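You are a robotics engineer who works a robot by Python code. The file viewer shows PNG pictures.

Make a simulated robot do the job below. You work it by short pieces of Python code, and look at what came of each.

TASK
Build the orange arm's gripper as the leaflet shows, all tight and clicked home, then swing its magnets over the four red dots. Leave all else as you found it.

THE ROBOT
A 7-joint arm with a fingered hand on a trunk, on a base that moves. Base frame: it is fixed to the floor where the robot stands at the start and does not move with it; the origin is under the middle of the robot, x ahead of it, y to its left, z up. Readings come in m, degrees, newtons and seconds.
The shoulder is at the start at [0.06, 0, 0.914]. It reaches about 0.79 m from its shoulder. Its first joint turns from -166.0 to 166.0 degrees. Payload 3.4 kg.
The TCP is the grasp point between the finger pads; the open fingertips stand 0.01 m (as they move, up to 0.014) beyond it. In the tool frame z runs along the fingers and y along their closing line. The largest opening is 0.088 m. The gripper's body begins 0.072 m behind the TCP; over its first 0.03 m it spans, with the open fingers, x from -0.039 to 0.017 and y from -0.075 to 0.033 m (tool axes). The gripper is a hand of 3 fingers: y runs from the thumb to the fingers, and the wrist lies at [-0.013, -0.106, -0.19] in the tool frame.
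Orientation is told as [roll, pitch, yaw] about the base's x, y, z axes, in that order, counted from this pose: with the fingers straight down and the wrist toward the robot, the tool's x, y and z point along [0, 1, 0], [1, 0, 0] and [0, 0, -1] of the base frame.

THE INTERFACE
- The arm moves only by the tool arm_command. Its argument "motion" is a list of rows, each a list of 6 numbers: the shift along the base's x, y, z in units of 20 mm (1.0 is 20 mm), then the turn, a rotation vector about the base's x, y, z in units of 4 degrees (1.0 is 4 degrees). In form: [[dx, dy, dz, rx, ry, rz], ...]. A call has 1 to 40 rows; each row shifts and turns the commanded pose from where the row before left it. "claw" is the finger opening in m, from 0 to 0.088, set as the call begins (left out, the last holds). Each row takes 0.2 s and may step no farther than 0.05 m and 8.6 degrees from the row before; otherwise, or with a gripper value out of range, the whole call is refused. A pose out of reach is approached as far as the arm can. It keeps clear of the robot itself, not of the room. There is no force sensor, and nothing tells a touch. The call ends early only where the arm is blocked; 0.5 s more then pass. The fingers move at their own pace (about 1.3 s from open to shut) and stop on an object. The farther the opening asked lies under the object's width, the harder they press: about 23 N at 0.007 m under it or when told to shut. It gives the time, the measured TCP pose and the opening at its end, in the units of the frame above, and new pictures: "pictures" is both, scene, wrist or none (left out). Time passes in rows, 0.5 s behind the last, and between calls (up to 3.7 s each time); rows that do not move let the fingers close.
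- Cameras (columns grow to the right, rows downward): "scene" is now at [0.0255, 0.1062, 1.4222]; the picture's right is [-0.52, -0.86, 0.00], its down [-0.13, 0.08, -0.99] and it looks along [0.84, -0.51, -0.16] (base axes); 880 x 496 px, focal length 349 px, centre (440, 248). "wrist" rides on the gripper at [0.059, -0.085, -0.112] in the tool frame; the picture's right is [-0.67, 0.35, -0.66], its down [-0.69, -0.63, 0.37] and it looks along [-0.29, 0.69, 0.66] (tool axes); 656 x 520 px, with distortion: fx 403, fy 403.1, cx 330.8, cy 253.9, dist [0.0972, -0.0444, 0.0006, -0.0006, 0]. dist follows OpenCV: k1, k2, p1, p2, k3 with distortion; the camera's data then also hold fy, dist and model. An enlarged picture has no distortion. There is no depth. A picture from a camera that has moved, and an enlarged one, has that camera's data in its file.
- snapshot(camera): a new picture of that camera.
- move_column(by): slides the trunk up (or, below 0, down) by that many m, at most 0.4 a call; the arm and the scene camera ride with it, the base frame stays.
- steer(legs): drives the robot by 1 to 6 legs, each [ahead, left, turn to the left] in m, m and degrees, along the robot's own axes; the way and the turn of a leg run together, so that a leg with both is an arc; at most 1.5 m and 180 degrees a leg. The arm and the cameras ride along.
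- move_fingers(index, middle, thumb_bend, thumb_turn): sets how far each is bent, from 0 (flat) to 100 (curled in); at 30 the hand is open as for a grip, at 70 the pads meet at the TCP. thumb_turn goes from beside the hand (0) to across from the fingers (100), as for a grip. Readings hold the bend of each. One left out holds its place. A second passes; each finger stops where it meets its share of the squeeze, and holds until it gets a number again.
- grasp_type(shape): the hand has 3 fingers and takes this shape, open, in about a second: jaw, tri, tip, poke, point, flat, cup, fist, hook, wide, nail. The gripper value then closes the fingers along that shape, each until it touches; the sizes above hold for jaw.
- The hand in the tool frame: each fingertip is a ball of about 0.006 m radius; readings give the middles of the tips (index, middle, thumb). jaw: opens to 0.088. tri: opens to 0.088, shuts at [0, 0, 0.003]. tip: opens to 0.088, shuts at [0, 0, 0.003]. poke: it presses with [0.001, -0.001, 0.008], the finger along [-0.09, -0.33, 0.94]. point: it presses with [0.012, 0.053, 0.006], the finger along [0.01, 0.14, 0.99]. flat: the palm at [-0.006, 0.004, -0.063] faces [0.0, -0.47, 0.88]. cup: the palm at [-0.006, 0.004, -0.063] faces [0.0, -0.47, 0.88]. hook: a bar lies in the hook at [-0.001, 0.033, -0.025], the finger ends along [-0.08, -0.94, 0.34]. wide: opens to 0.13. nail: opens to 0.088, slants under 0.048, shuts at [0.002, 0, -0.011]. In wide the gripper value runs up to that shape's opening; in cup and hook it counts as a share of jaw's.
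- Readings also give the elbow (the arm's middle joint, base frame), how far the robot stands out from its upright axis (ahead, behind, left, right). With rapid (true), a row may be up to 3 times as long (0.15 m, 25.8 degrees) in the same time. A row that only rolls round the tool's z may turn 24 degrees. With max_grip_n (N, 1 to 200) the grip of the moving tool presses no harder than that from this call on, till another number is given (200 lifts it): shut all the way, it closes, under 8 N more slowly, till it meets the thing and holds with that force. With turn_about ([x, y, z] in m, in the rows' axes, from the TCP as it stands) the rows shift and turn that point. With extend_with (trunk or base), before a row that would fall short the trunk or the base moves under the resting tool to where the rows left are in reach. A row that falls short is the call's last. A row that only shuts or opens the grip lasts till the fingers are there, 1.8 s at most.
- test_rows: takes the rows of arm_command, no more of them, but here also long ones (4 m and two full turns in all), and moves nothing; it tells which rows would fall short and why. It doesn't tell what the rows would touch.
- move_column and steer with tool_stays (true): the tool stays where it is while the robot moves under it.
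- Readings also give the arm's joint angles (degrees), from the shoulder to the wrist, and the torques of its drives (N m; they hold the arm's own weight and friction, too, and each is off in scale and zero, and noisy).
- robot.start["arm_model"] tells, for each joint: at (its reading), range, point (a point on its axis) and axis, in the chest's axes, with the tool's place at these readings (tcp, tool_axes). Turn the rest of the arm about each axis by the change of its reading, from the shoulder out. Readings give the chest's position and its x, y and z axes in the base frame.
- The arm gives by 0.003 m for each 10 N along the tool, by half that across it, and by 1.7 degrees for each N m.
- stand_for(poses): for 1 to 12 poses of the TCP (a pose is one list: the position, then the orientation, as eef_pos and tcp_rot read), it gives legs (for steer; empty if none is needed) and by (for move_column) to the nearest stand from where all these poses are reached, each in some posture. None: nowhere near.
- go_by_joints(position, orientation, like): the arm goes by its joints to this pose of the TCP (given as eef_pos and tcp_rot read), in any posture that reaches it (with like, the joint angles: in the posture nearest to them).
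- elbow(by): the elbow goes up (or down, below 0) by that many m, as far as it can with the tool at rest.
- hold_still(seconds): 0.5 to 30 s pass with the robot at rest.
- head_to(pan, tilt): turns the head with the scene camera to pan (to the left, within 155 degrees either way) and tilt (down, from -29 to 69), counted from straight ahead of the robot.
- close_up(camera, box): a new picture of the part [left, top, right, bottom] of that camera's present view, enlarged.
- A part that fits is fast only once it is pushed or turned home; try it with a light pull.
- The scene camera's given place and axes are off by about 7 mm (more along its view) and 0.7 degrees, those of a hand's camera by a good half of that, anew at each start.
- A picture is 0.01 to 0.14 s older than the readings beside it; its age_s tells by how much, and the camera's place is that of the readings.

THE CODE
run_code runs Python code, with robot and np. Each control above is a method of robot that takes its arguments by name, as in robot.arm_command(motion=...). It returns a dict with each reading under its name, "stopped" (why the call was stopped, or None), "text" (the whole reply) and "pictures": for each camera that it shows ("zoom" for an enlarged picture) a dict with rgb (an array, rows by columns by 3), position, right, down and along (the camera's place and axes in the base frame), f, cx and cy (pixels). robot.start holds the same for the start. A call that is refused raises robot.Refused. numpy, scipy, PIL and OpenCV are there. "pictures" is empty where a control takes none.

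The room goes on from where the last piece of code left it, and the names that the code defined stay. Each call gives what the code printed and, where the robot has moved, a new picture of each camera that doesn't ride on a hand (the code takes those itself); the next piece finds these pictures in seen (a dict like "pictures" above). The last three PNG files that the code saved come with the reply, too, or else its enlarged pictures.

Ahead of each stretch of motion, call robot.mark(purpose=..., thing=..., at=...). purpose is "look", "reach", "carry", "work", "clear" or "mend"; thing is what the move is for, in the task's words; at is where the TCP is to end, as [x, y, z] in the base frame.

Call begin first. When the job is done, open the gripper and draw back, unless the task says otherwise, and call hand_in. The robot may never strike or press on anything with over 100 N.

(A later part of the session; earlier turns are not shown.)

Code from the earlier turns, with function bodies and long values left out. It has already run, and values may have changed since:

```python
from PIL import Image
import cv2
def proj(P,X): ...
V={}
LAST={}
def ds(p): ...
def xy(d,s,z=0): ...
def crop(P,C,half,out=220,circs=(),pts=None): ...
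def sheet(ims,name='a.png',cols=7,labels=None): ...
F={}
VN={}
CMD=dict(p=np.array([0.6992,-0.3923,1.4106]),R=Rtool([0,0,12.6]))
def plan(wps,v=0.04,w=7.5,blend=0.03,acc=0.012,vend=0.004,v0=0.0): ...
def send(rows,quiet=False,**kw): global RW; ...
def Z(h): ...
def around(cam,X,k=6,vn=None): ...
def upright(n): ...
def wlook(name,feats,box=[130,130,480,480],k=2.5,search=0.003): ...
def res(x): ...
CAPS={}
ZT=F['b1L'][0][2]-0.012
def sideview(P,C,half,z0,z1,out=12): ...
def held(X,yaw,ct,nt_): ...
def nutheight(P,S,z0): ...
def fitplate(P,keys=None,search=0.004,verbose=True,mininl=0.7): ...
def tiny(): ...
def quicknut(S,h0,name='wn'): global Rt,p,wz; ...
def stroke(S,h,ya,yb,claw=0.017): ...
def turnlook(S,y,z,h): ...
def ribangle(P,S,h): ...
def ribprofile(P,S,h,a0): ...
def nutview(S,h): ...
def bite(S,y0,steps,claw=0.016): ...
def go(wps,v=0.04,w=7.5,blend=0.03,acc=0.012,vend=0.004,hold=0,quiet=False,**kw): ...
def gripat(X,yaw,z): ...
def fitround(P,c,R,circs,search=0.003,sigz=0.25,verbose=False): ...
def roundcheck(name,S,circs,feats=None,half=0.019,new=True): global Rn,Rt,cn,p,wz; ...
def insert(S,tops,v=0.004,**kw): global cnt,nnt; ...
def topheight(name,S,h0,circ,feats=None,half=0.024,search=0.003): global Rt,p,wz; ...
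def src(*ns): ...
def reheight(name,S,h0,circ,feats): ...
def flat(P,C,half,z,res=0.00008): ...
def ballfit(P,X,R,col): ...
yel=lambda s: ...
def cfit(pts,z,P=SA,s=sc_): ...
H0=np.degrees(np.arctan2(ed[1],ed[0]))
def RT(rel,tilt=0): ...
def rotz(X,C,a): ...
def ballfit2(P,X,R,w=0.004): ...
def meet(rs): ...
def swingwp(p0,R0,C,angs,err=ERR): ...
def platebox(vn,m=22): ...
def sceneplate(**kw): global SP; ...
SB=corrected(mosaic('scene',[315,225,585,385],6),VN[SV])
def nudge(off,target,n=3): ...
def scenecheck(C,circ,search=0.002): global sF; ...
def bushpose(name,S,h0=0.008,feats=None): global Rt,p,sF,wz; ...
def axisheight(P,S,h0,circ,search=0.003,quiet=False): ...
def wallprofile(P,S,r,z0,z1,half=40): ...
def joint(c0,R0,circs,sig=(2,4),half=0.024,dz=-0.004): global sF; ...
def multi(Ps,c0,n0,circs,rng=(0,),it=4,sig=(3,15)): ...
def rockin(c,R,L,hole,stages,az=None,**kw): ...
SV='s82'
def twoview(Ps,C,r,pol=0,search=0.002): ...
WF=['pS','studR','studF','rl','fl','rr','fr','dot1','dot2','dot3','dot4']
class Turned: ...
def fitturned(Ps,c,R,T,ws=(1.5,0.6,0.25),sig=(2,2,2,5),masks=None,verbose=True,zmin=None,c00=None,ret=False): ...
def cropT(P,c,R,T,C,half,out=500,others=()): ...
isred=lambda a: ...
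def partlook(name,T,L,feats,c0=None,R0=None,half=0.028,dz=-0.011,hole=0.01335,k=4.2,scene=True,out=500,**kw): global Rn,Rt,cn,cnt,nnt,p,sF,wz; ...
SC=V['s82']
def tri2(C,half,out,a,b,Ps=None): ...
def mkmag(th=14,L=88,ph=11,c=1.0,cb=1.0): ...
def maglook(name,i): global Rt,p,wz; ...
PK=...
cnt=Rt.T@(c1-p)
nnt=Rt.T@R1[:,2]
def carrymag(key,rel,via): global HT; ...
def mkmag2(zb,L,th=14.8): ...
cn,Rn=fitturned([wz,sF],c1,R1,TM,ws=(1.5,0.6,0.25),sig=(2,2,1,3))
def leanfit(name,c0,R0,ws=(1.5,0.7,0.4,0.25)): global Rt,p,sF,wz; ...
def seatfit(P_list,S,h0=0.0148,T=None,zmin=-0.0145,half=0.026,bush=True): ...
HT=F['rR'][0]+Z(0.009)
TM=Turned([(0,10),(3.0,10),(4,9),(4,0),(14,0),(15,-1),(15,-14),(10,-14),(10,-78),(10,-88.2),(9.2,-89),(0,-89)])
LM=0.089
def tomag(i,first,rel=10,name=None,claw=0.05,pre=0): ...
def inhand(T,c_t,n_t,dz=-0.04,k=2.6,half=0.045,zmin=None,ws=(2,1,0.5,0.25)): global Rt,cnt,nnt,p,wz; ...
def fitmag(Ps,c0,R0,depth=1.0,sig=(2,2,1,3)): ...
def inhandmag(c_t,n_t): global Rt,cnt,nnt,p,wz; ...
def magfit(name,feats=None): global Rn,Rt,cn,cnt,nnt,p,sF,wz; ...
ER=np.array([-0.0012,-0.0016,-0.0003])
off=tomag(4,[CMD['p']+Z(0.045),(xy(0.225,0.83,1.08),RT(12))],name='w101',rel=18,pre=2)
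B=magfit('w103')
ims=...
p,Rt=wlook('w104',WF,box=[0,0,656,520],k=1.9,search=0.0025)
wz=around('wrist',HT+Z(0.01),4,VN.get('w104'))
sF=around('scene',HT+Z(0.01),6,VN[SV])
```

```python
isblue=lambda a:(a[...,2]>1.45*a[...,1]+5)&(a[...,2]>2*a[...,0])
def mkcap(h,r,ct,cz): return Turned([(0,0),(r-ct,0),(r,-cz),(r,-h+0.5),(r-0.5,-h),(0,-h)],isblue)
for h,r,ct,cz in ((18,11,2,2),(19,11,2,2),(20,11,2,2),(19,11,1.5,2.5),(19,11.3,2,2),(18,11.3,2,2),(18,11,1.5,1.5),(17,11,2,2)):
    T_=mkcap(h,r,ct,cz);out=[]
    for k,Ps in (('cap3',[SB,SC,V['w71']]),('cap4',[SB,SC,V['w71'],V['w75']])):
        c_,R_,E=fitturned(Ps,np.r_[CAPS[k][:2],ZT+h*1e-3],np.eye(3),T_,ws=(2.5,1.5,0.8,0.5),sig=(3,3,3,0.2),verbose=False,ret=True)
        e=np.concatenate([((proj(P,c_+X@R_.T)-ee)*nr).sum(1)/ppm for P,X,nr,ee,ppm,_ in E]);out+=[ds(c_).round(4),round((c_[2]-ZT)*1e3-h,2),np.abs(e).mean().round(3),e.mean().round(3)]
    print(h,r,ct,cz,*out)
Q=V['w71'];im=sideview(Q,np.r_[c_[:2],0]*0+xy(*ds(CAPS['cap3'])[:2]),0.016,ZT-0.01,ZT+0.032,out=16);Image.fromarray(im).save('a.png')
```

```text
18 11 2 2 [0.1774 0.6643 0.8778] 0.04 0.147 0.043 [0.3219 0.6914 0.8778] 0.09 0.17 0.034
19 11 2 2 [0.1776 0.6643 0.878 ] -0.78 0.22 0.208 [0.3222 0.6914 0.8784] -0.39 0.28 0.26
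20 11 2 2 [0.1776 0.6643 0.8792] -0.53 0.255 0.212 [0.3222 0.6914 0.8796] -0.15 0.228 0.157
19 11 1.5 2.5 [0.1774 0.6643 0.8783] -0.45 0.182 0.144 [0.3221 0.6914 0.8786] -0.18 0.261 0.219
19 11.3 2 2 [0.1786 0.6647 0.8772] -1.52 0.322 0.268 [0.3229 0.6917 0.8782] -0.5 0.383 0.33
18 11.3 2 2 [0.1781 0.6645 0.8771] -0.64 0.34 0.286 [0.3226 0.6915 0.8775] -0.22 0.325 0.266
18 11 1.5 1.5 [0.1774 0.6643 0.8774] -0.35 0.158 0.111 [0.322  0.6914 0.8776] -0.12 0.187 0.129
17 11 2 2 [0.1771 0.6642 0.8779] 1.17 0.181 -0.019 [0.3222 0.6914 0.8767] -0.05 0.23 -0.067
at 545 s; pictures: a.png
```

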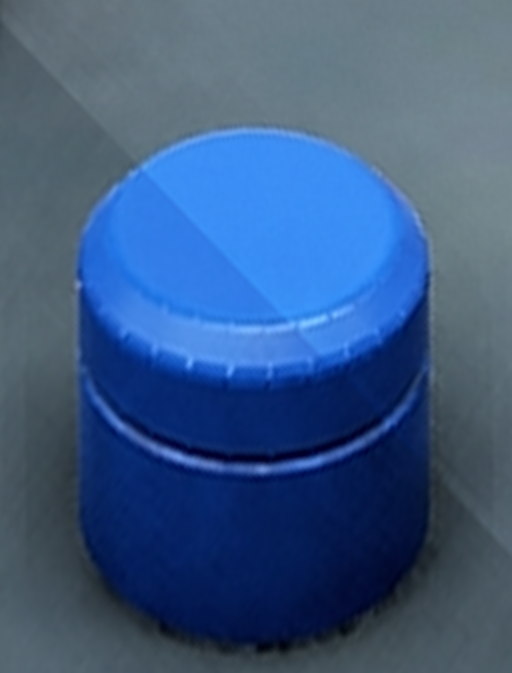

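```python
TC=Turned([(0,0),(9,0),(11,-2),(11,-17.5),(10.5,-18),(0,-18)],isblue)
CP={}
for k,Ps in (('cap1',[SB,SC]),('cap2',[SB,SC,V['w71']]),('cap3',[SB,SC,V['w71']]),('cap4',[SB,SC,V['w71'],V['w75']])):
    c0=np.r_[CAPS[k][:2],ZT+0.018] if k!='cap1' else xy(0.2215,0.294,ZT+0.018)
    c_,R_=fitturned(Ps,c0,np.eye(3),TC,ws=(5,2.5,1.5,0.8,0.5),sig=(5,5,0.3,0.2));CP[k]=c_;print(k,ds(c_).round(4))
CO=np.array([-0.0012,-0.0003,-0.0045]);ERC=np.array([-0.0013,-0.0015,-0.0003])
def caplook(name,k,feats=('sc1','sc2','sc3','sc4')):
    global p,Rt,wz
    p,Rt=wlook(name,list(feats),box=[0,0,656,520],k=1.9,search=0.003)
    wz=around('wrist',CP[k]-Z(0.008),4.5,VN.get(name));c1,R1=fitturned([wz],CP[k],np.eye(3),TC,ws=(3,1.5,0.6,0.25),sig=(1.5,1.5,0.7,0.2))
    off=Rt.T@(c1-p);print('shift',((c1-CP[k])*1e3).round(1),'in tool',(off*1e3).round(1))
    Image.fromarray(np.hstack([cv2.resize(V[name]['rgb'],(504,400),interpolation=cv2.INTER_AREA),cropT(wz,c1,R1,TC,c1-Z(0.008),0.025,400)])).save('a.png');return off
def tocap(k,via,rel,name,thing,pre=0,claw=0.042):
    Rg=RT(rel);pg=CP[k]-Rg@CO-ERC
    robot.mark(purpose='reach',thing=thing,at=[float(x) for x in pg])
    rows=[[0.]*6]*pre+plan(via+[(pg+Z(0.06),Rg),(pg,Rg)],v=0.042,blend=0.025,vend=0.003)
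    t=robot.test_rows(motion=rows)['text']
    if not t.startswith('every row'): raise RuntimeError(t)
    send(rows,claw=claw);return caplook(name,k)
robot.mark(purpose='clear',thing='fourth magnet',at=[float(x) for x in CMD['p']+Z(0.016)])
go([CMD['p']+Z(0.016)],v=0.008,acc=0.006,vend=0.006,quiet=True)
off=tocap('cap4',[CMD['p']+Z(0.025),(xy(0.175,0.84,1.07),RT(8)),(xy(0.27,0.735,1.02),RT(0))],0,'w105','first blue cap')
sceneplate(keys=PK,mininl=0.6)
```

```text
pts [(90, 97, 104), (90, 99, 104)] sd [0.07 0.06 0.14 0.17 0.18]
cap1 [0.2198 0.2959 0.8781]
pts [(93, 99, 104), (92, 101, 104), (110, 127, 127)] sd [0.06 0.03 0.05 0.15 0.18]
cap2 [0.2319 0.6335 0.8777]
pts [(90, 97, 104), (87, 95, 104), (90, 121, 123)] sd [0.06 0.03 0.06 0.15 0.19]
cap3 [0.1774 0.6643 0.8778]
pts [(97, 110, 116), (87, 98, 104), (125, 131, 131), (111, 129, 129)] sd [0.06 0.03 0.04 0.15 0.17]
cap4 [0.322  0.6914 0.8778]
t 549.8 cmd [ 0.8799 -0.3309  0.8736] [ 0.   0.  12.7] | eef-cmd [ 0.  -3.2 -0. ] cam-cmd [ 0.4 -1.8  0.8] [-0.24 -0.12 -0.2 ] gap 0.0418 bend [51.0, 51.0, 51.0, 100.0]
   q [-9.1, 27.1, -10.1, 121.6, -33.1, -6.5, 35.8] tq [0.4, -8.36, -0.95, -4.27, 0.09, -0.51, 0.16] trunk 0.024 tips [[5.0, 26.8, 2.7], [-8.4, 26.9, 2.9], [-0.6, -28.3, 2.9]]
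w105 noise [-1.42  0.13 -0.83  0.    0.04  0.  ] res {'sc2': 0.02}
w105 true-cmd [-1.09 -1.7  -0.04] [-0.24 -0.09 -0.2 ]
pts [(142, 159, 178)] sd [0.09 0.04 0.1  0.11 0.11]
shift [ 0.5 -0.1 -0.2] in tool [-1.2  0.  -4.1]
plate moved [ 0.28 -0.31  0.08] total [ 105.9 -204.3] 30.34 {'pS': 0.06, 'studR': 0.08, 'studF': 0.04, 'fl': 0.06}
at 550 s; pictures: scene, a.png
```

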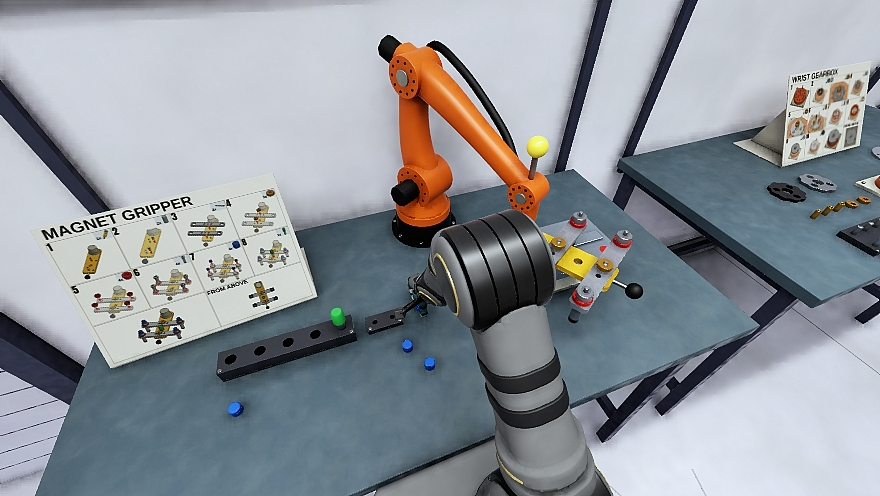

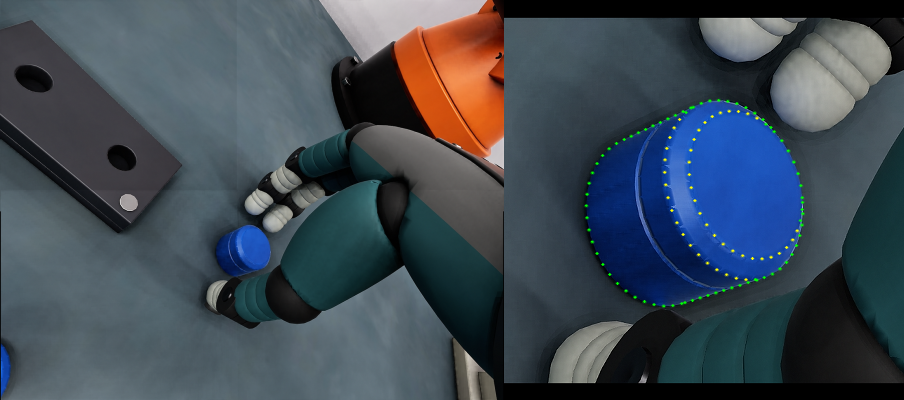

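```python
def magpos(P,key,verbose=True):
    S_=F[key][0]+Z(0.023);c_,R_=fitturned(P,S_,np.eye(3),TM,ws=(1.5,0.8,0.5,0.25),sig=(0.5,0.5,0.15,0.15),zmin=-0.0135,verbose=False)
    if verbose: print(key,'head',((c_-S_)*1e3).round(2))
    return c_
MP={k:magpos([SP],k) for k in ('rR','fR','fL')}
def capfit(name,key,half=0.026):
    global p,Rt,cn,Rn,wz,sF,cnt,nnt,HT
    p,Rt=wlook(name,WF,box=[0,0,656,520],k=1.9,search=0.0025)
    c0=p+Rt@cnt;R0=upright(Rt@nnt).T;mid=0.5*(c0+HT)-Z(0.004)
    wz=around('wrist',mid,4,VN.get(name));sF=around('scene',mid,6,VN[SV])
    c0,R0=fitturned([wz],c0,R0,TC,ws=(2.5,1.2,0.5,0.25),sig=(2,2,1,4),verbose=False)
    cn,Rn=fitturned([wz,sF],c0,R0,TC,ws=(1.5,0.6,0.25),sig=(2,2,2,4));cnt=Rt.T@(cn-p);nnt=Rt.T@Rn[:,2]
    hm=magpos([wz,sF],key);B=cn-0.018*Rn[:,2]-HT
    print('head-HT',((hm-HT)*1e3).round(2),'cap top',((cn-HT)*1e3).round(2),'tilt',np.degrees(Rn[:2,2]).round(1),'bottom',(B*1e3).round(2),'wrist only',((c0-0.018*R0[:,2]-HT)*1e3).round(2),'in tool',(cnt*1e3).round(1))
    sheet([cropT(P,cn,Rn,TC,mid,half,480,[(HT,0.014),(HT+Z(0.009),0.004)]) for P in (wz,sF)],'a.png',2);return B,hm
def carrycap(key,rel,via,thing):
    global HT
    HT=MP[key].copy();pt,Rp=held(HT+Z(0.0325),H0+rel,cnt,nnt);pt=pt-ER
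    robot.mark(purpose='carry',thing=thing,at=[float(x) for x in pt-Z(0.0145)])
    return go(via+[(pt+Z(0.022),Rp),(pt,Rp)],v=0.042,acc=0.01,vend=0.003,blend=0.025)
send([[0.]*6]*3,claw=0.011)
if LAST['finger_gap']>0.018: send([[0.]*6]*2)
cnt=off.copy();nnt=np.array([0,0,-1.])
carrycap('rR',-15,[CMD['p']+Z(0.06),(xy(0.255,0.78,1.075),RT(-4)),(xy(0.205,0.92,1.09),RT(-10)),(xy(0.225,1.05,1.09),RT(-15))],'first blue cap')
B,hm=capfit('w106','rR')
```

```text
rR head [-0.36 -0.27 -0.03]
fR head [-0.18  0.6  -0.08]
fL head [-0.16 -0.12 -0.  ]
t 551.8 cmd [ 0.8799 -0.3309  0.8736] [ 0.   0.  12.7] | eef-cmd [ 0.2 -3.2  0.2] cam-cmd [ 0.5 -1.9  1. ] [-0.27 -0.17 -0.19] gap 0.015 bend [65.0, 64.0, 62.0, 100.0]
   q [-9.2, 27.1, -10.3, 121.6, -33.0, -6.5, 35.7] tq [0.74, -8.84, -0.81, -4.06, 0.02, -0.42, 0.17] trunk 0.024 tips [[4.9, 12.0, 3.3], [-9.4, 13.0, 3.1], [0.1, -13.0, 1.8]]
t 556.1 cmd [ 0.9543 -0.7082  1.0633] [ 0.   0.  -2.3] | eef-cmd [-1.1 -3.2 -0.1] cam-cmd [-0.4 -1.7 -0.2] [-0.22 -0.09 -0.2 ] gap 0.0155 bend [67.0, 64.0, 62.0, 100.0]
   q [57.3, 35.7, 16.0, 67.6, 12.7, 46.3, -38.0] tq [1.1, -12.24, 0.92, -5.35, 0.29, -0.49, 0.17] trunk 0.024 tips [[6.3, 11.1, 1.8], [-9.4, 13.0, 3.1], [0.2, -12.9, 2.1]]
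w106 noise [-0.56 -0.31 -0.19  0.01  0.06 -0.08] res {'rr': 0.02, 'dot3': 0.08}
w106 true-cmd [-1.17 -2.07 -0.47] [-0.22 -0.02 -0.28]
pts [(72, 88, 185), (58, 64, 131)] sd [0.14 0.09 0.16 0.16 0.25]
rR head [-0.32 -0.23 -0.22]
head-HT [ 0.04  0.04 -0.19] cap top [ 0.48 -2.25 35.45] tilt [ 4.3 -1.9] bottom [-0.86 -1.64 17.51] wrist only [ 0.15 -2.2  16.68] in tool [-3.   0.6 -7.2]
at 556 s; pictures: scene, a.png
```

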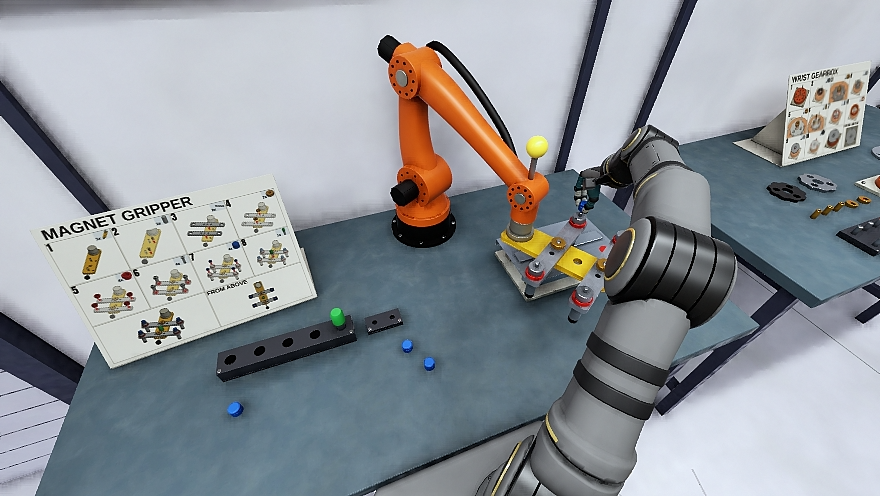

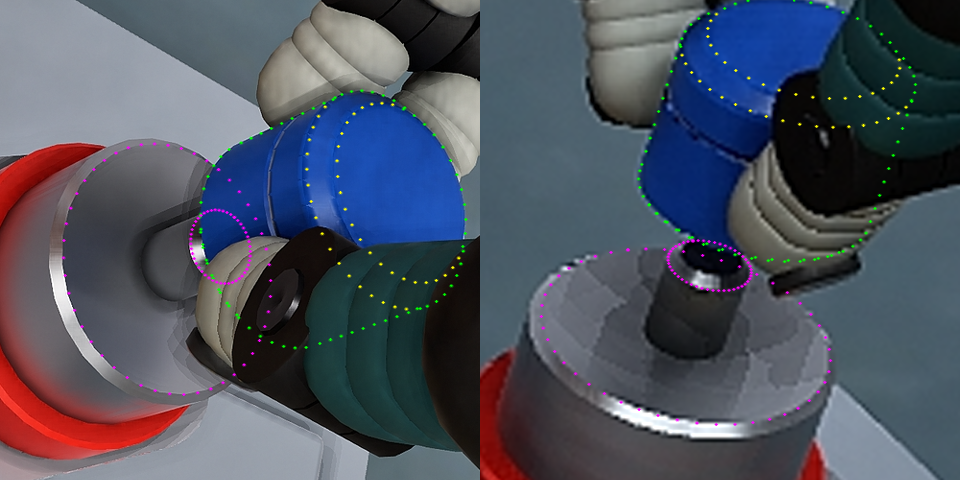

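```python
for zg in (6.5,7,7.5):
    T_=Turned([(0,0),(9,0),(11,-2),(11,-zg+0.5),(10.5,-zg),(11,-zg-0.5),(11,-17.5),(10.5,-18),(0,-18)],isblue)
    c_,R_=fitturned([wz,sF],cn,Rn,T_,ws=(1,0.5,0.25,0.25),sig=(2,2,2,4));print(zg,((c_-HT)*1e3).round(2),np.degrees(R_[:2,2]).round(1),((c_-0.018*R_[:,2]-HT)*1e3).round(2))
TC=Turned([(0,0),(9,0),(11,-2),(11,-6.5),(10.5,-7),(11,-7.5),(11,-17.5),(10.5,-18),(0,-18)],isblue)
cn,Rn=fitturned([wz,sF],cn,Rn,TC,ws=(1,0.5,0.25,0.25),sig=(2,2,2,4))
HT=np.r_[hm[:2],HT[2]-0.0001]
insert(HT,[0.0300],v=0.003)
B,hm=capfit('w107','rR')
```

```text
pts [(79, 99, 263), (60, 68, 140)] sd [0.14 0.09 0.16 0.16 0.26]
6.5 [ 0.49 -2.24 35.44] [ 4.3 -1.9] [-0.85 -1.64 17.5 ]
pts [(75, 104, 263), (59, 68, 140)] sd [0.14 0.09 0.16 0.16 0.25]
7 [ 0.51 -2.24 35.45] [ 4.4 -2. ] [-0.86 -1.63 17.51]
pts [(87, 112, 262), (60, 69, 141)] sd [0.14 0.09 0.16 0.16 0.27]
7.5 [ 0.37 -2.19 35.52] [ 4.  -1.8] [-0.89 -1.62 17.58]
pts [(75, 104, 263), (59, 68, 140)] sd [0.14 0.09 0.16 0.16 0.25]
t 557.5 cmd [ 0.9544 -0.7062  1.0577] [-1.8 -4.5 -2.2] | eef-cmd [-2.1 -1.5  0.4] cam-cmd [-1.4 -1.7  0.6] [ 0.08 -0.11 -0.34] gap 0.0155 bend [67.0, 64.0, 62.0, 100.0]
   q [60.5, 32.2, 18.9, 76.1, 16.4, 37.5, -42.9] tq [1.49, -10.69, 1.16, -5.45, 0.3, -0.43, 0.18] trunk 0.024 tips [[6.3, 11.1, 1.8], [-9.4, 13.0, 3.1], [0.2, -12.9, 2.1]]
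w107 noise [-0.32 -0.09 -0.25  0.   -0.01  0.03] res {'rr': 0.02, 'dot3': 0.03}
w107 true-cmd [-1.72 -1.69  0.38] [ 0.08 -0.12 -0.31]
pts [(89, 108, 260), (67, 71, 137)] sd [0.17 0.1  0.17 0.14 0.27]
rR head [-0.25 -0.26 -0.11]
head-HT [ 0.07 -0.03  0.02] cap top [-0.53  0.26 30.48] tilt [-1.8  0.9] bottom [ 0.03 -0.02 12.49] wrist only [ 0.21 -0.08 12.35] in tool [-3.1  0.6 -6.8]
at 558 s; pictures: scene, a.png
```

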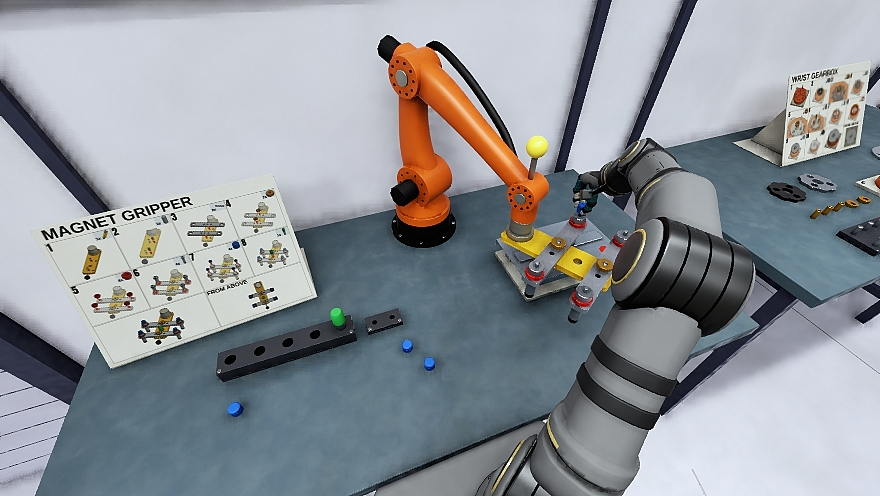

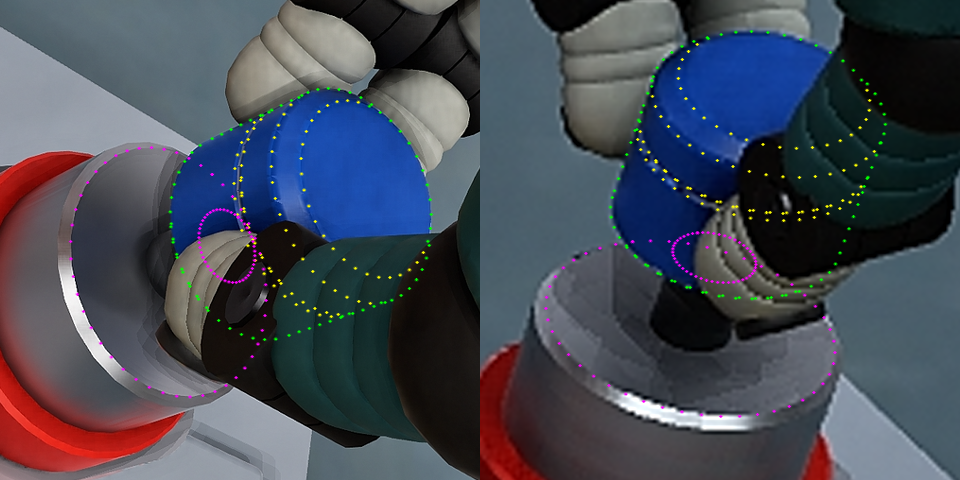

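```python
robot.mark(purpose='work',thing='first blue cap (press it on)',at=[float(x) for x in CMD['p']-Z(0.0125)])
def halfway(f=0.5):
    global cn,Rn
    B_=cn-0.018*Rn[:,2];n_=np.r_[Rn[:2,2]*f,0];n_[2]=np.sqrt(1-n_@n_);Rn=upright(n_).T;cn=B_+0.018*n_
halfway()
insert(HT,[0.029,0.021],v=0.0025)
B,hm=capfit('w108','rR')
```

```text
t 558.9 cmd [ 0.9545 -0.7062  1.0482] [-1.4 -3.5 -2.3] | eef-cmd [-1.3 -2.3 -0.5] cam-cmd [-1.4 -1.7 -0.3] [-0.22 -0.02 -0.26] gap 0.0157 bend [66.0, 65.0, 62.0, 100.0]
   q [59.9, 33.3, 18.3, 75.8, 15.7, 37.4, -42.6] tq [1.18, -10.69, 1.35, -6.15, 0.25, -0.4, 0.16] trunk 0.024 tips [[4.3, 11.2, 3.0], [-9.4, 12.0, 2.8], [0.3, -13.2, 2.0]]
w108 noise [-0.05 -0.34  0.08 -0.01 -0.    0.  ] res {'rr': 0.0, 'dot3': 0.01}
w108 true-cmd [-1.45 -2.06 -0.24] [-0.23 -0.02 -0.26]
pts [(81, 113, 253), (51, 53, 135)] sd [0.24 0.15 0.25 0.15 0.28]
rR head [-0.25 -0.15 -0.12]
head-HT [0.07 0.08 0.  ] cap top [-0.33  0.8  20.49] tilt [-1.3  2.6] bottom [ 0.09 -0.01  2.51] wrist only [ 0.42 -0.19  2.19] in tool [-2.1  0.3 -6.9]
at 559 s; pictures: scene, a.png
```

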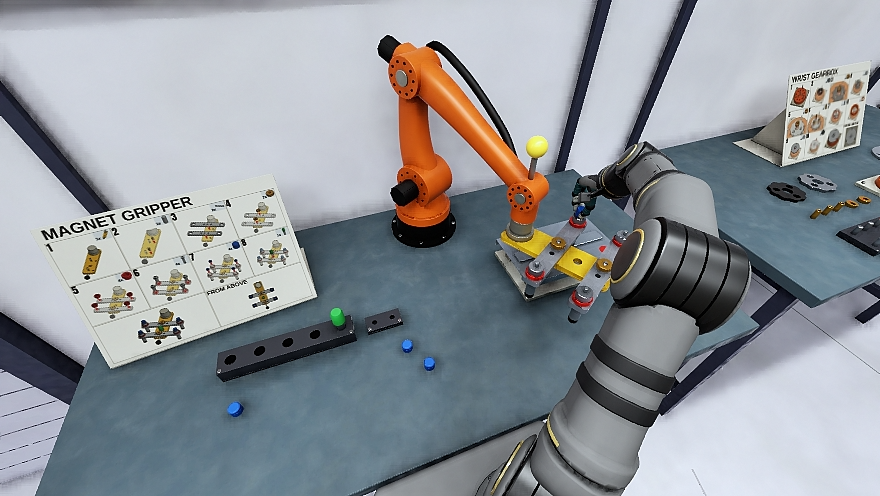

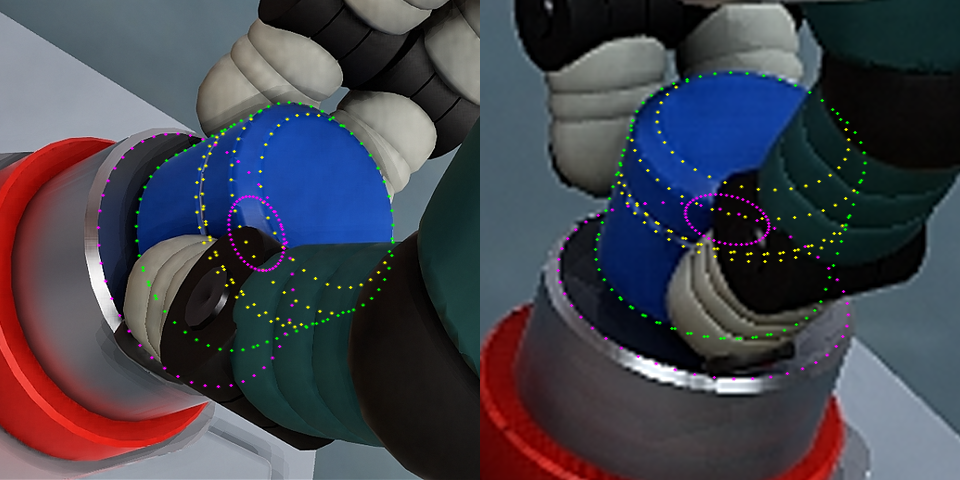

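```python
robot.mark(purpose='work',thing='first blue cap (press it home)',at=[float(x) for x in HT+Z(0.027)])
pt=HT+Z(0.0345)-RT(-15)@np.array([-0.001,0,0])-(p-CMD['p'])
send([[0.]*6]+plan([CMD['p']+Z(0.012),(pt,RT(-15))],v=0.008,w=2,acc=0.005,vend=0.004,blend=0.003),claw=0.03)
def capseat(name,key,h0=0.018,half=0.024):
    global p,Rt,wz,sF
    p,Rt=wlook(name,WF,box=[0,0,656,520],k=1.9,search=0.0025)
    wz=around('wrist',HT+Z(0.008),4.5,VN.get(name));sF=around('scene',HT+Z(0.008),6,VN[SV])
    hm=magpos([wz,sF],key,False);c_,R_=fitturned([wz,sF],hm+Z(h0),np.eye(3),TC,ws=(2.5,1.2,0.5,0.25),sig=(0.3,0.3,3,1))
    print('head',((hm-HT)*1e3).round(2),'cap over head',((c_-hm)*1e3).round(2),np.degrees(R_[:2,2]).round(1),'in tool',(Rt.T@(c_-p)*1e3).round(1))
    sheet([cropT(P,c_,R_,TC,HT+Z(0.005),half,480,[(hm,0.014)]) for P in (wz,sF)],'a.png',2);return c_,hm
c_,hm=capseat('w109','rR',0.019)
```

```text
t 561.2 cmd [ 0.9546 -0.7079  1.0692] [-0.   0.  -2.3] | eef-cmd [-3.3 -1.6  0.2] cam-cmd [-1.4 -1.5  0. ] [-0.15 -0.35 -0.16] gap 0.0304 bend [57.0, 57.0, 56.0, 100.0]
   q [57.4, 35.2, 16.0, 67.4, 13.0, 46.7, -38.1] tq [0.21, -11.03, 0.68, -5.78, 0.13, -0.35, 0.22] trunk 0.024 tips [[4.9, 20.9, 2.5], [-8.1, 20.7, 3.8], [-0.1, -21.3, 2.1]]
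w109 noise [-0.45 -0.56 -0.05 -0.01  0.05 -0.06] res {'rr': 0.02, 'dot3': 0.07}
w109 true-cmd [-2.06 -2.22 -0.09] [-0.16 -0.3  -0.22]
pts [(119, 150, 249), (79, 92, 136)] sd [0.08 0.05 0.1  0.14 0.17]
head [ 0.05 -0.02  0.01] cap over head [-0.15  0.12 19.2 ] [-0.3 -0.1] in tool [-0.7  0.4 15.4]
at 561 s; pictures: scene, a.png
```

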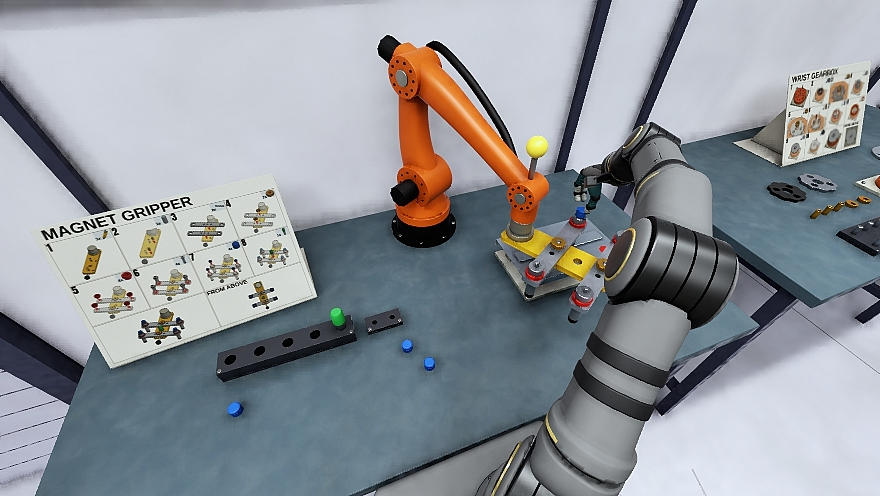

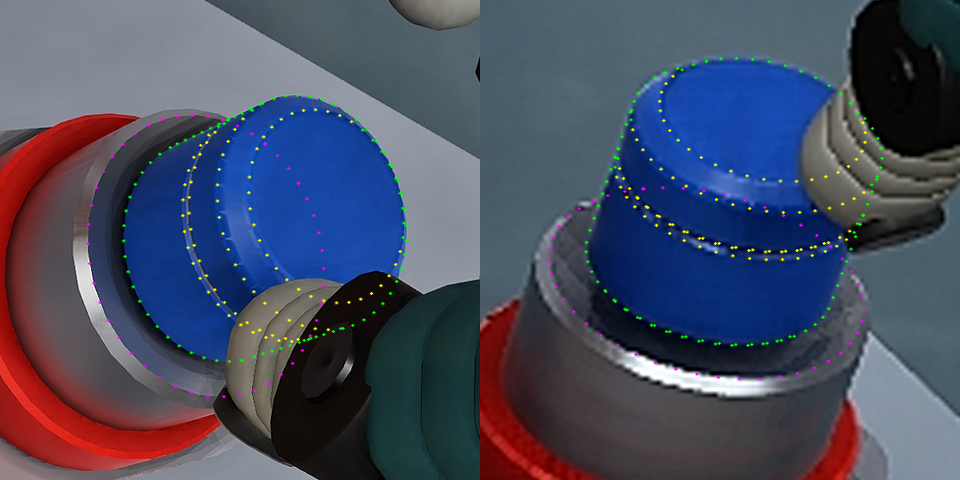

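```python
zc=CMD['p'].copy()
send([[0.]*6]*2+plan([zc-Z(0.014)],v=0.004,acc=0.004,vend=0.002)+[[0.]*6],claw=0.0)
c_,hm=capseat('w110','rR',0.0185)
```

```text
t 564.0 cmd [ 0.9546 -0.7079  1.0552] [-0.   0.  -2.3] | eef-cmd [-1.4 -1.3  5.5] cam-cmd [-1.3 -1.5  5.3] [-0.39 -0.7  -0.2 ] gap 0.0 bend [72.0, 72.0, 73.0, 100.0]
   q [57.5, 35.4, 16.2, 68.8, 13.4, 44.8, -38.7] tq [1.58, -6.54, -0.83, -0.97, -0.67, 0.6, 0.05] trunk 0.024 tips [[5.4, 0.5, 0.7], [-10.3, -1.0, 1.0], [-2.3, 2.9, -0.2]]
w110 noise [ 0.75  0.15  0.04  0.02  0.04 -0.1 ] res {'rr': 0.05, 'dot3': 0.12}
w110 true-cmd [-0.76 -1.42  5.24] [-0.36 -0.66 -0.3 ]
pts [(94, 123, 249), (73, 90, 136)] sd [0.09 0.07 0.15 0.16 0.17]
head [-0.09 -0.01 -0.45] cap over head [-0.2   0.15 18.43] [-0.4  0.3] in tool [-1.5 -1.   8. ]
at 564 s; pictures: scene, a.png
```

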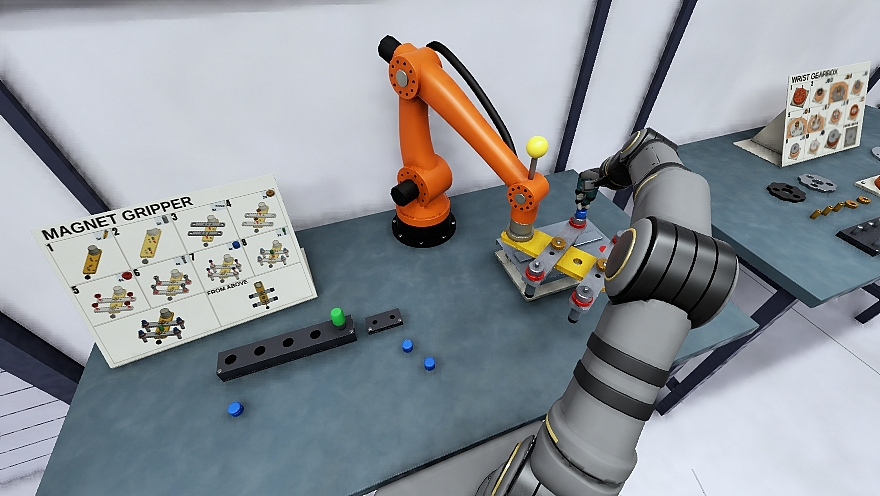

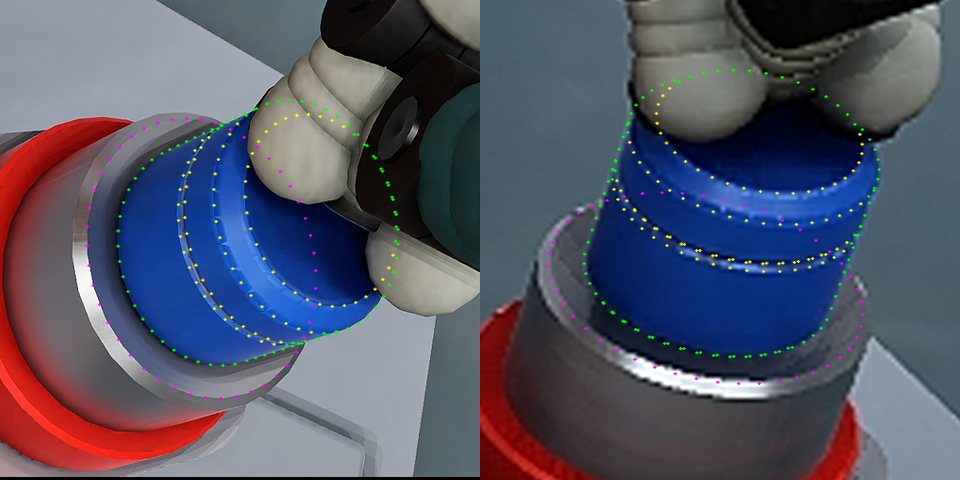

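```python
go([CMD['p']-Z(0.004)],v=0.002,acc=0.002,vend=0.002,hold=1)
def magpos(P,key,verbose=True,sz=0.15):
    S_=F[key][0]+Z(0.023);c_,R_=fitturned(P,S_,np.eye(3),TM,ws=(1.5,0.8,0.5,0.25),sig=(0.5,0.5,sz if len(P)==1 else 1.0,0.2),zmin=-0.0135,verbose=False)
    if verbose: print(key,'head',((c_-S_)*1e3).round(2))
    return c_
c_,hm=capseat('w111','rR',0.018)
go([CMD['p']+Z(0.0135)],v=0.006,acc=0.004,vend=0.004)
c_,hm=capseat('w112','rR',0.0185)
```

```text
t 564.9 cmd [ 0.9546 -0.7079  1.0512] [-0.   0.  -2.3] | eef-cmd [-1.1 -1.2  9.2] cam-cmd [-0.7 -0.3 10.1] [-0.36 -0.89 -0.3 ] gap 0.0 bend [72.0, 73.0, 73.0, 100.0]
   q [57.5, 35.6, 16.2, 68.7, 13.5, 44.6, -38.8] tq [2.08, -2.44, -1.83, 1.02, -1.23, 0.96, -0.04] trunk 0.024 tips [[5.1, -1.0, 1.2], [-10.3, -1.0, 1.0], [-2.3, 2.9, -0.2]]
w111 noise [ 0.29 -1.   -0.87  0.04  0.04 -0.05] res {'rr': 0.04, 'dot3': 0.1}
w111 true-cmd [-0.51 -1.27  9.16] [-0.32 -0.85 -0.35]
pts [(129, 150, 248), (78, 93, 137)] sd [0.09 0.07 0.14 0.13 0.14]
head [-0.03 -0.26 -0.62] cap over head [-0.32  0.24 18.58] [-0.4  0.3] in tool [-1.8 -1.4  7.9]
t 565.9 cmd [ 0.9546 -0.7079  1.0647] [-0.   0.  -2.3] | eef-cmd [-2.6 -2.4 -0.1] cam-cmd [-2.  -0.8  0.7] [-0.15 -0.19 -0.24] gap 0.0 bend [72.0, 72.0, 73.0, 100.0]
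   q [57.4, 35.4, 15.9, 67.8, 13.1, 46.2, -38.3] tq [0.41, -10.97, 0.6, -6.06, 0.15, -0.31, 0.22] trunk 0.024 tips [[5.1, -1.0, 1.2], [-9.7, -1.0, 2.1], [-0.9, 3.2, -0.5]]
w112 noise [ 0.33 -2.05 -0.68 -0.01  0.01 -0.02] res {'rr': 0.04, 'dot3': 0.06}
w112 true-cmd [-1.66 -2.86 -0.  ] [-0.16 -0.18 -0.26]
pts [(146, 183, 249), (93, 109, 137)] sd [0.07 0.06 0.11 0.13 0.14]
head [ 0.02 -0.25 -0.47] cap over head [-0.18  0.12 18.43] [-0.2  0. ] in tool [-0.3 -0.  12.3]
at 566 s; pictures: scene, a.png
```

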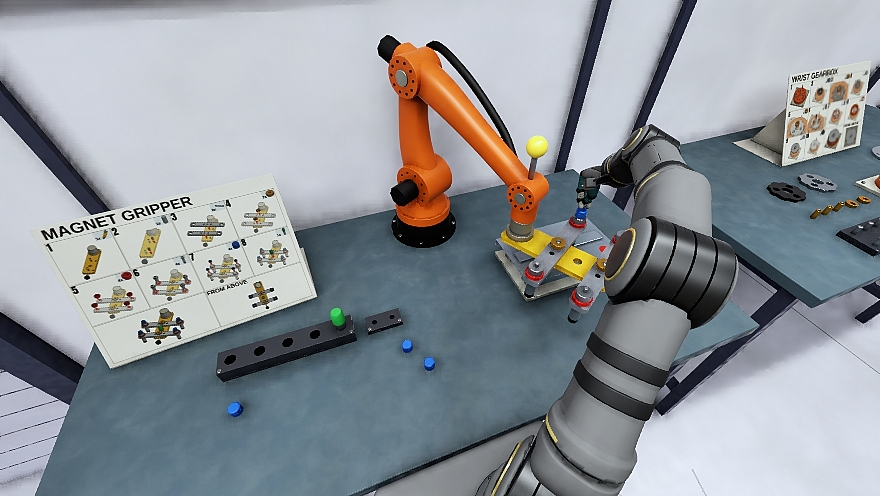

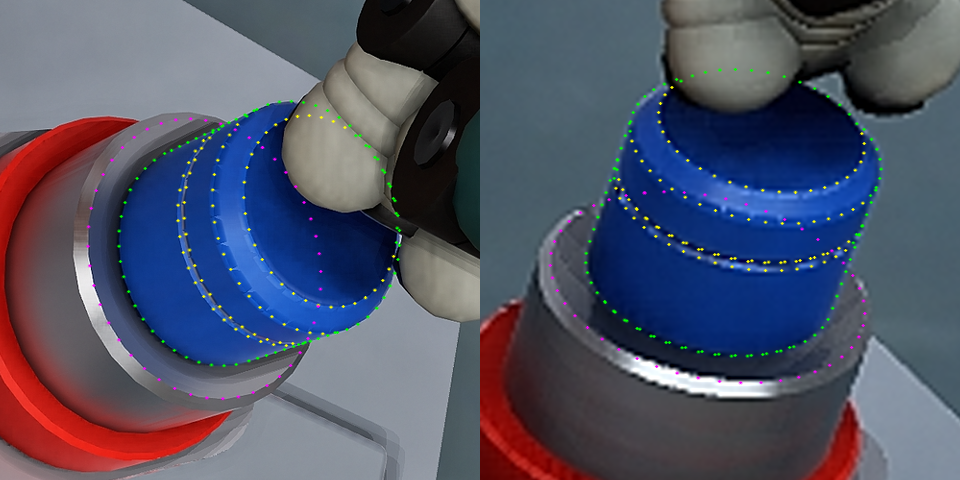

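```python
robot.mark(purpose='work',thing='first blue cap (light pull)',at=[float(x) for x in c_-Z(0.001)])
pgc=CMD['p']+Rt@(Rt.T@(c_-p)-np.array([-0.0012,-0.0003,-0.0035]))
send([[0.]*6]*3+plan([pgc],v=0.006,acc=0.004,vend=0.003),claw=0.034,quiet=True)
send([[0.]*6]*2+plan([pgc+Z(0.003)],v=0.0015,acc=0.002,vend=0.0015),claw=0.012)
cnt=np.array([-0.002,0,-0.004]);nnt=np.array([0,0,-1.])
p,Rt=wlook('w113',WF,box=[0,0,656,520],k=1.9,search=0.0025)
wz=around('wrist',HT+Z(0.008),4.5,VN.get('w113'));sF=around('scene',HT+Z(0.008),6,VN[SV])
for dz in (0,0.003):
    m_,_=fitturned([wz,sF],HT+Z(dz),np.eye(3),TM,ws=(1.5,0.8,0.5,0.25),sig=(0.5,0.5,2,0.5),zmin=-0.0135)
    c_,R_=fitturned([wz,sF],HT+Z(dz+0.018),np.eye(3),TC,ws=(1.5,0.8,0.5,0.25),sig=(0.5,0.5,2,1))
    print('head',((m_-HT)*1e3).round(2),'cap',((c_-HT)*1e3).round(2))
sheet([crop(P,HT+Z(0.002),0.028,520,[(HT,0.014)]) for P in (wz,sF)],'a.png',2)
```

```text
t 571.1 cmd [ 0.955  -0.7071  1.052 ] [-0.   0.  -2.3] | eef-cmd [-1.7 -1.8  1. ] cam-cmd [-3.4  0.1  0.3] [-0.21 -0.23 -0.19] gap 0.0152 bend [65.0, 63.0, 62.0, 100.0]
   q [57.6, 35.7, 16.1, 69.8, 13.5, 44.0, -39.1] tq [1.06, -13.03, 1.03, -6.78, 0.29, -0.48, 0.19] trunk 0.024 tips [[4.9, 12.2, 2.9], [-8.6, 13.4, 4.2], [0.3, -14.5, 2.4]]
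w113 noise [ 1.79 -2.1  -0.46  0.01  0.01 -0.07] res {'rr': 0.07, 'dot3': 0.11}
w113 true-cmd [-1.7  -2.12 -0.2 ] [-0.19 -0.22 -0.26]
pts [(62, 100, 277), (35, 62, 94)] sd [0.1  0.08 0.15 0.17 0.19]
pts [(28, 43, 256), (39, 53, 137)] sd [0.2  0.13 0.26 0.28 0.43]
head [-0.75 -0.63  0.78] cap [-2.17 -0.06 19.29]
pts [(61, 87, 277), (44, 62, 94)] sd [0.1  0.08 0.14 0.19 0.19]
pts [(88, 107, 248), (50, 52, 135)] sd [0.19 0.13 0.23 0.15 0.28]
head [-0.63 -0.81  2.08] cap [-0.56 -1.34 20.47]
at 571 s; pictures: scene, a.png
```

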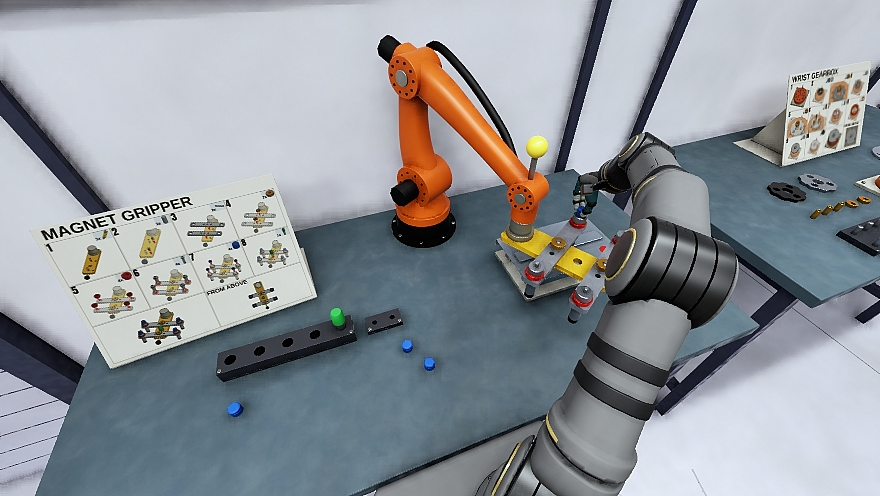

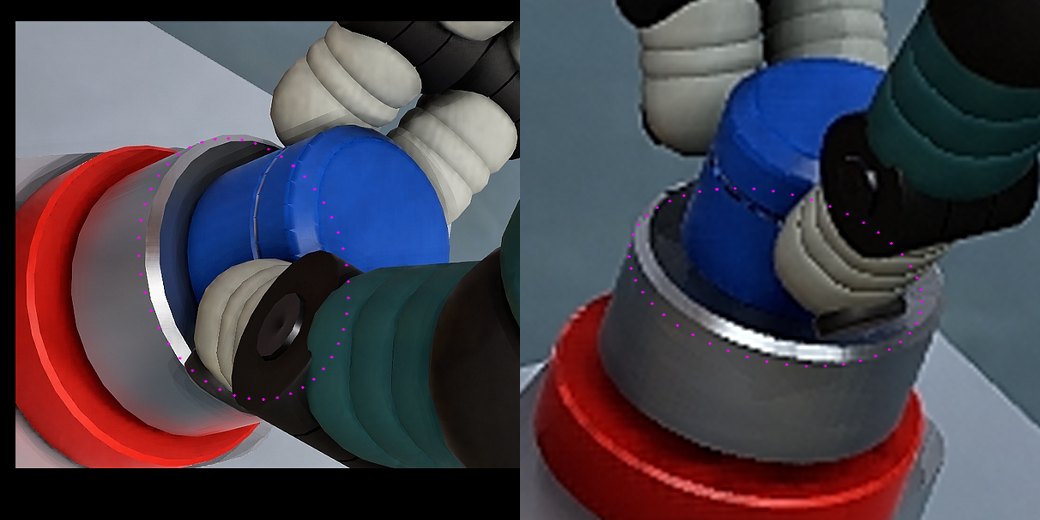

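```python
go([CMD['p']-Z(0.003)],v=0.002,acc=0.002,vend=0.002,quiet=True)
CO=np.array([-0.0012,-0.0003,-0.0025])
off=tocap('cap2',[CMD['p']+Z(0.04),(xy(0.225,1.05,1.095),RT(-15)),(xy(0.205,0.92,1.095),RT(-18)),(xy(0.245,0.73,1.06),RT(-22))],-22,'w114','second blue cap',pre=2)
sceneplate(keys=PK,mininl=0.6)
```

```text
t 578.4 cmd [ 0.7798 -0.2944  0.8755] [-0.  -0.  -9.3] | eef-cmd [-3.7 -3.1 -0.3] cam-cmd [-4.6 -1.9  1.4] [-0.18 -0.15  0.07] gap 0.0405 bend [51.0, 51.0, 51.0, 100.0]
   q [99.5, -32.3, 119.1, 138.7, 36.6, -1.0, 15.3] tq [1.02, 5.11, -2.56, -3.26, 0.01, -0.53, 0.21] trunk 0.024 tips [[5.1, 26.6, 3.2], [-8.4, 27.3, 3.9], [-0.5, -28.0, 2.1]]
w114 noise [ 0.51 -0.21 -0.3   0.01  0.   -0.01] res {'sc1': 0.04, 'sc2': 0.04}
w114 true-cmd [-4.08 -2.07  1.06] [-0.16 -0.14  0.06]
pts [(166, 205, 245)] sd [0.07 0.06 0.1  0.11 0.11]
shift [ 0.1 -0.1 -0. ] in tool [-0.3  2.5 -1.1]
plate moved [-0.17  0.2  -0.04] total [ 105.7 -204.1] 30.3 {'pS': 0.06, 'studR': 0.06, 'studF': 0.04, 'rl': 0.01, 'fl': 0.05}
at 578 s; pictures: scene, a.png
```

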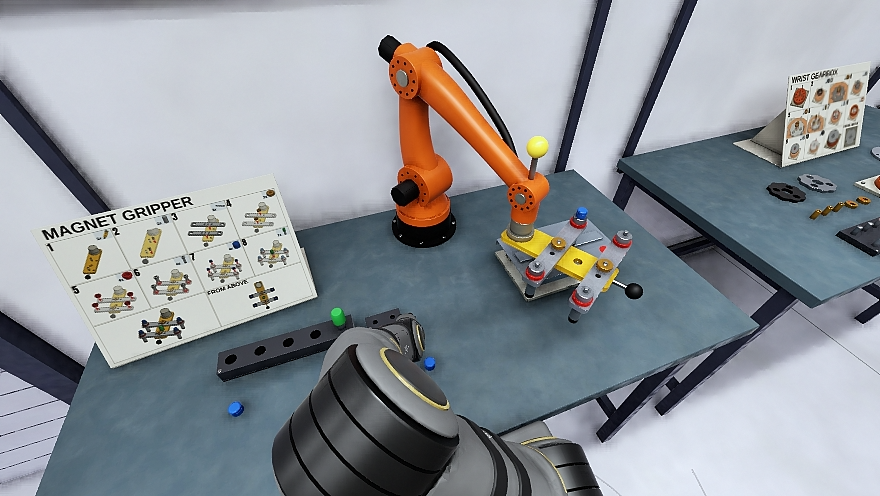

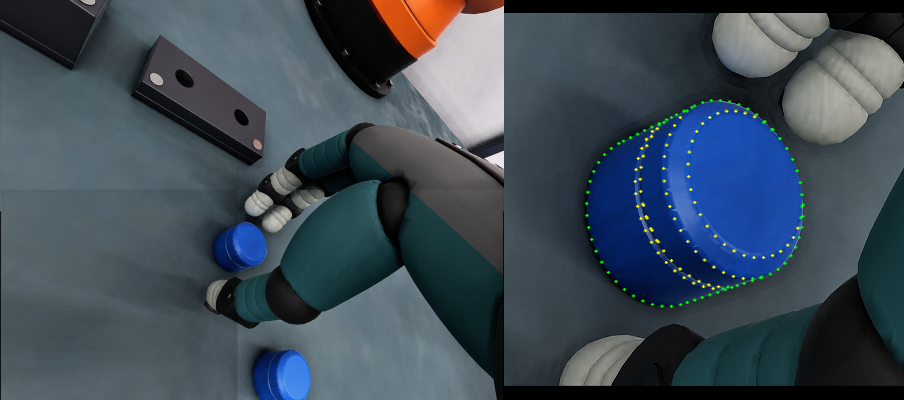

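```python
send(nudge(off,[-0.0012,-0.0003,-0.0028],3),claw=0.0115)
if LAST['finger_gap']>0.018: send([[0.]*6]*2)
inhand(TC,np.array([-0.0015,0,-0.0035]),np.array([0,0,-1.]),dz=-0.008,k=4.5,half=0.024,ws=(2.5,1.2,0.5,0.25))
```

```text
t 579.6 cmd [ 0.7827 -0.2939  0.8738] [-0.  -0.  -9.3] | eef-cmd [-3.4 -2.   0.4] cam-cmd [-2.6 -3.1  1.9] [-0.18 -0.14  0.09] gap 0.0183 bend [65.0, 65.0, 61.0, 100.0]
   q [101.3, -32.6, 120.7, 138.1, 36.4, -1.3, 15.3] tq [0.72, 5.71, -2.95, -2.92, 0.01, -0.53, 0.22] trunk 0.024 tips [[5.1, 12.6, 3.0], [-9.7, 13.3, 2.6], [0.4, -13.3, 1.2]]
t 580.4 cmd [ 0.7827 -0.2939  0.8738] [-0.  -0.  -9.3] | eef-cmd [-3.4 -2.   0.5] cam-cmd [-2.6 -3.1  1.9] [-0.18 -0.14  0.09] gap 0.0172 bend [64.0, 64.0, 61.0, 100.0]
   q [101.3, -32.6, 120.7, 138.1, 36.4, -1.3, 15.3] tq [0.71, 5.66, -2.71, -2.94, 0.01, -0.47, 0.19] trunk 0.024 tips [[4.8, 13.2, 3.3], [-8.7, 12.7, 2.6], [1.1, -13.8, 1.6]]
pts [(97, 124, 252)] sd [0.16 0.13 0.21 0.15 0.24]
in hand [-1.7  0.8 -5. ] [1.49 0.07]
at 580 s; pictures: scene, a.png
```

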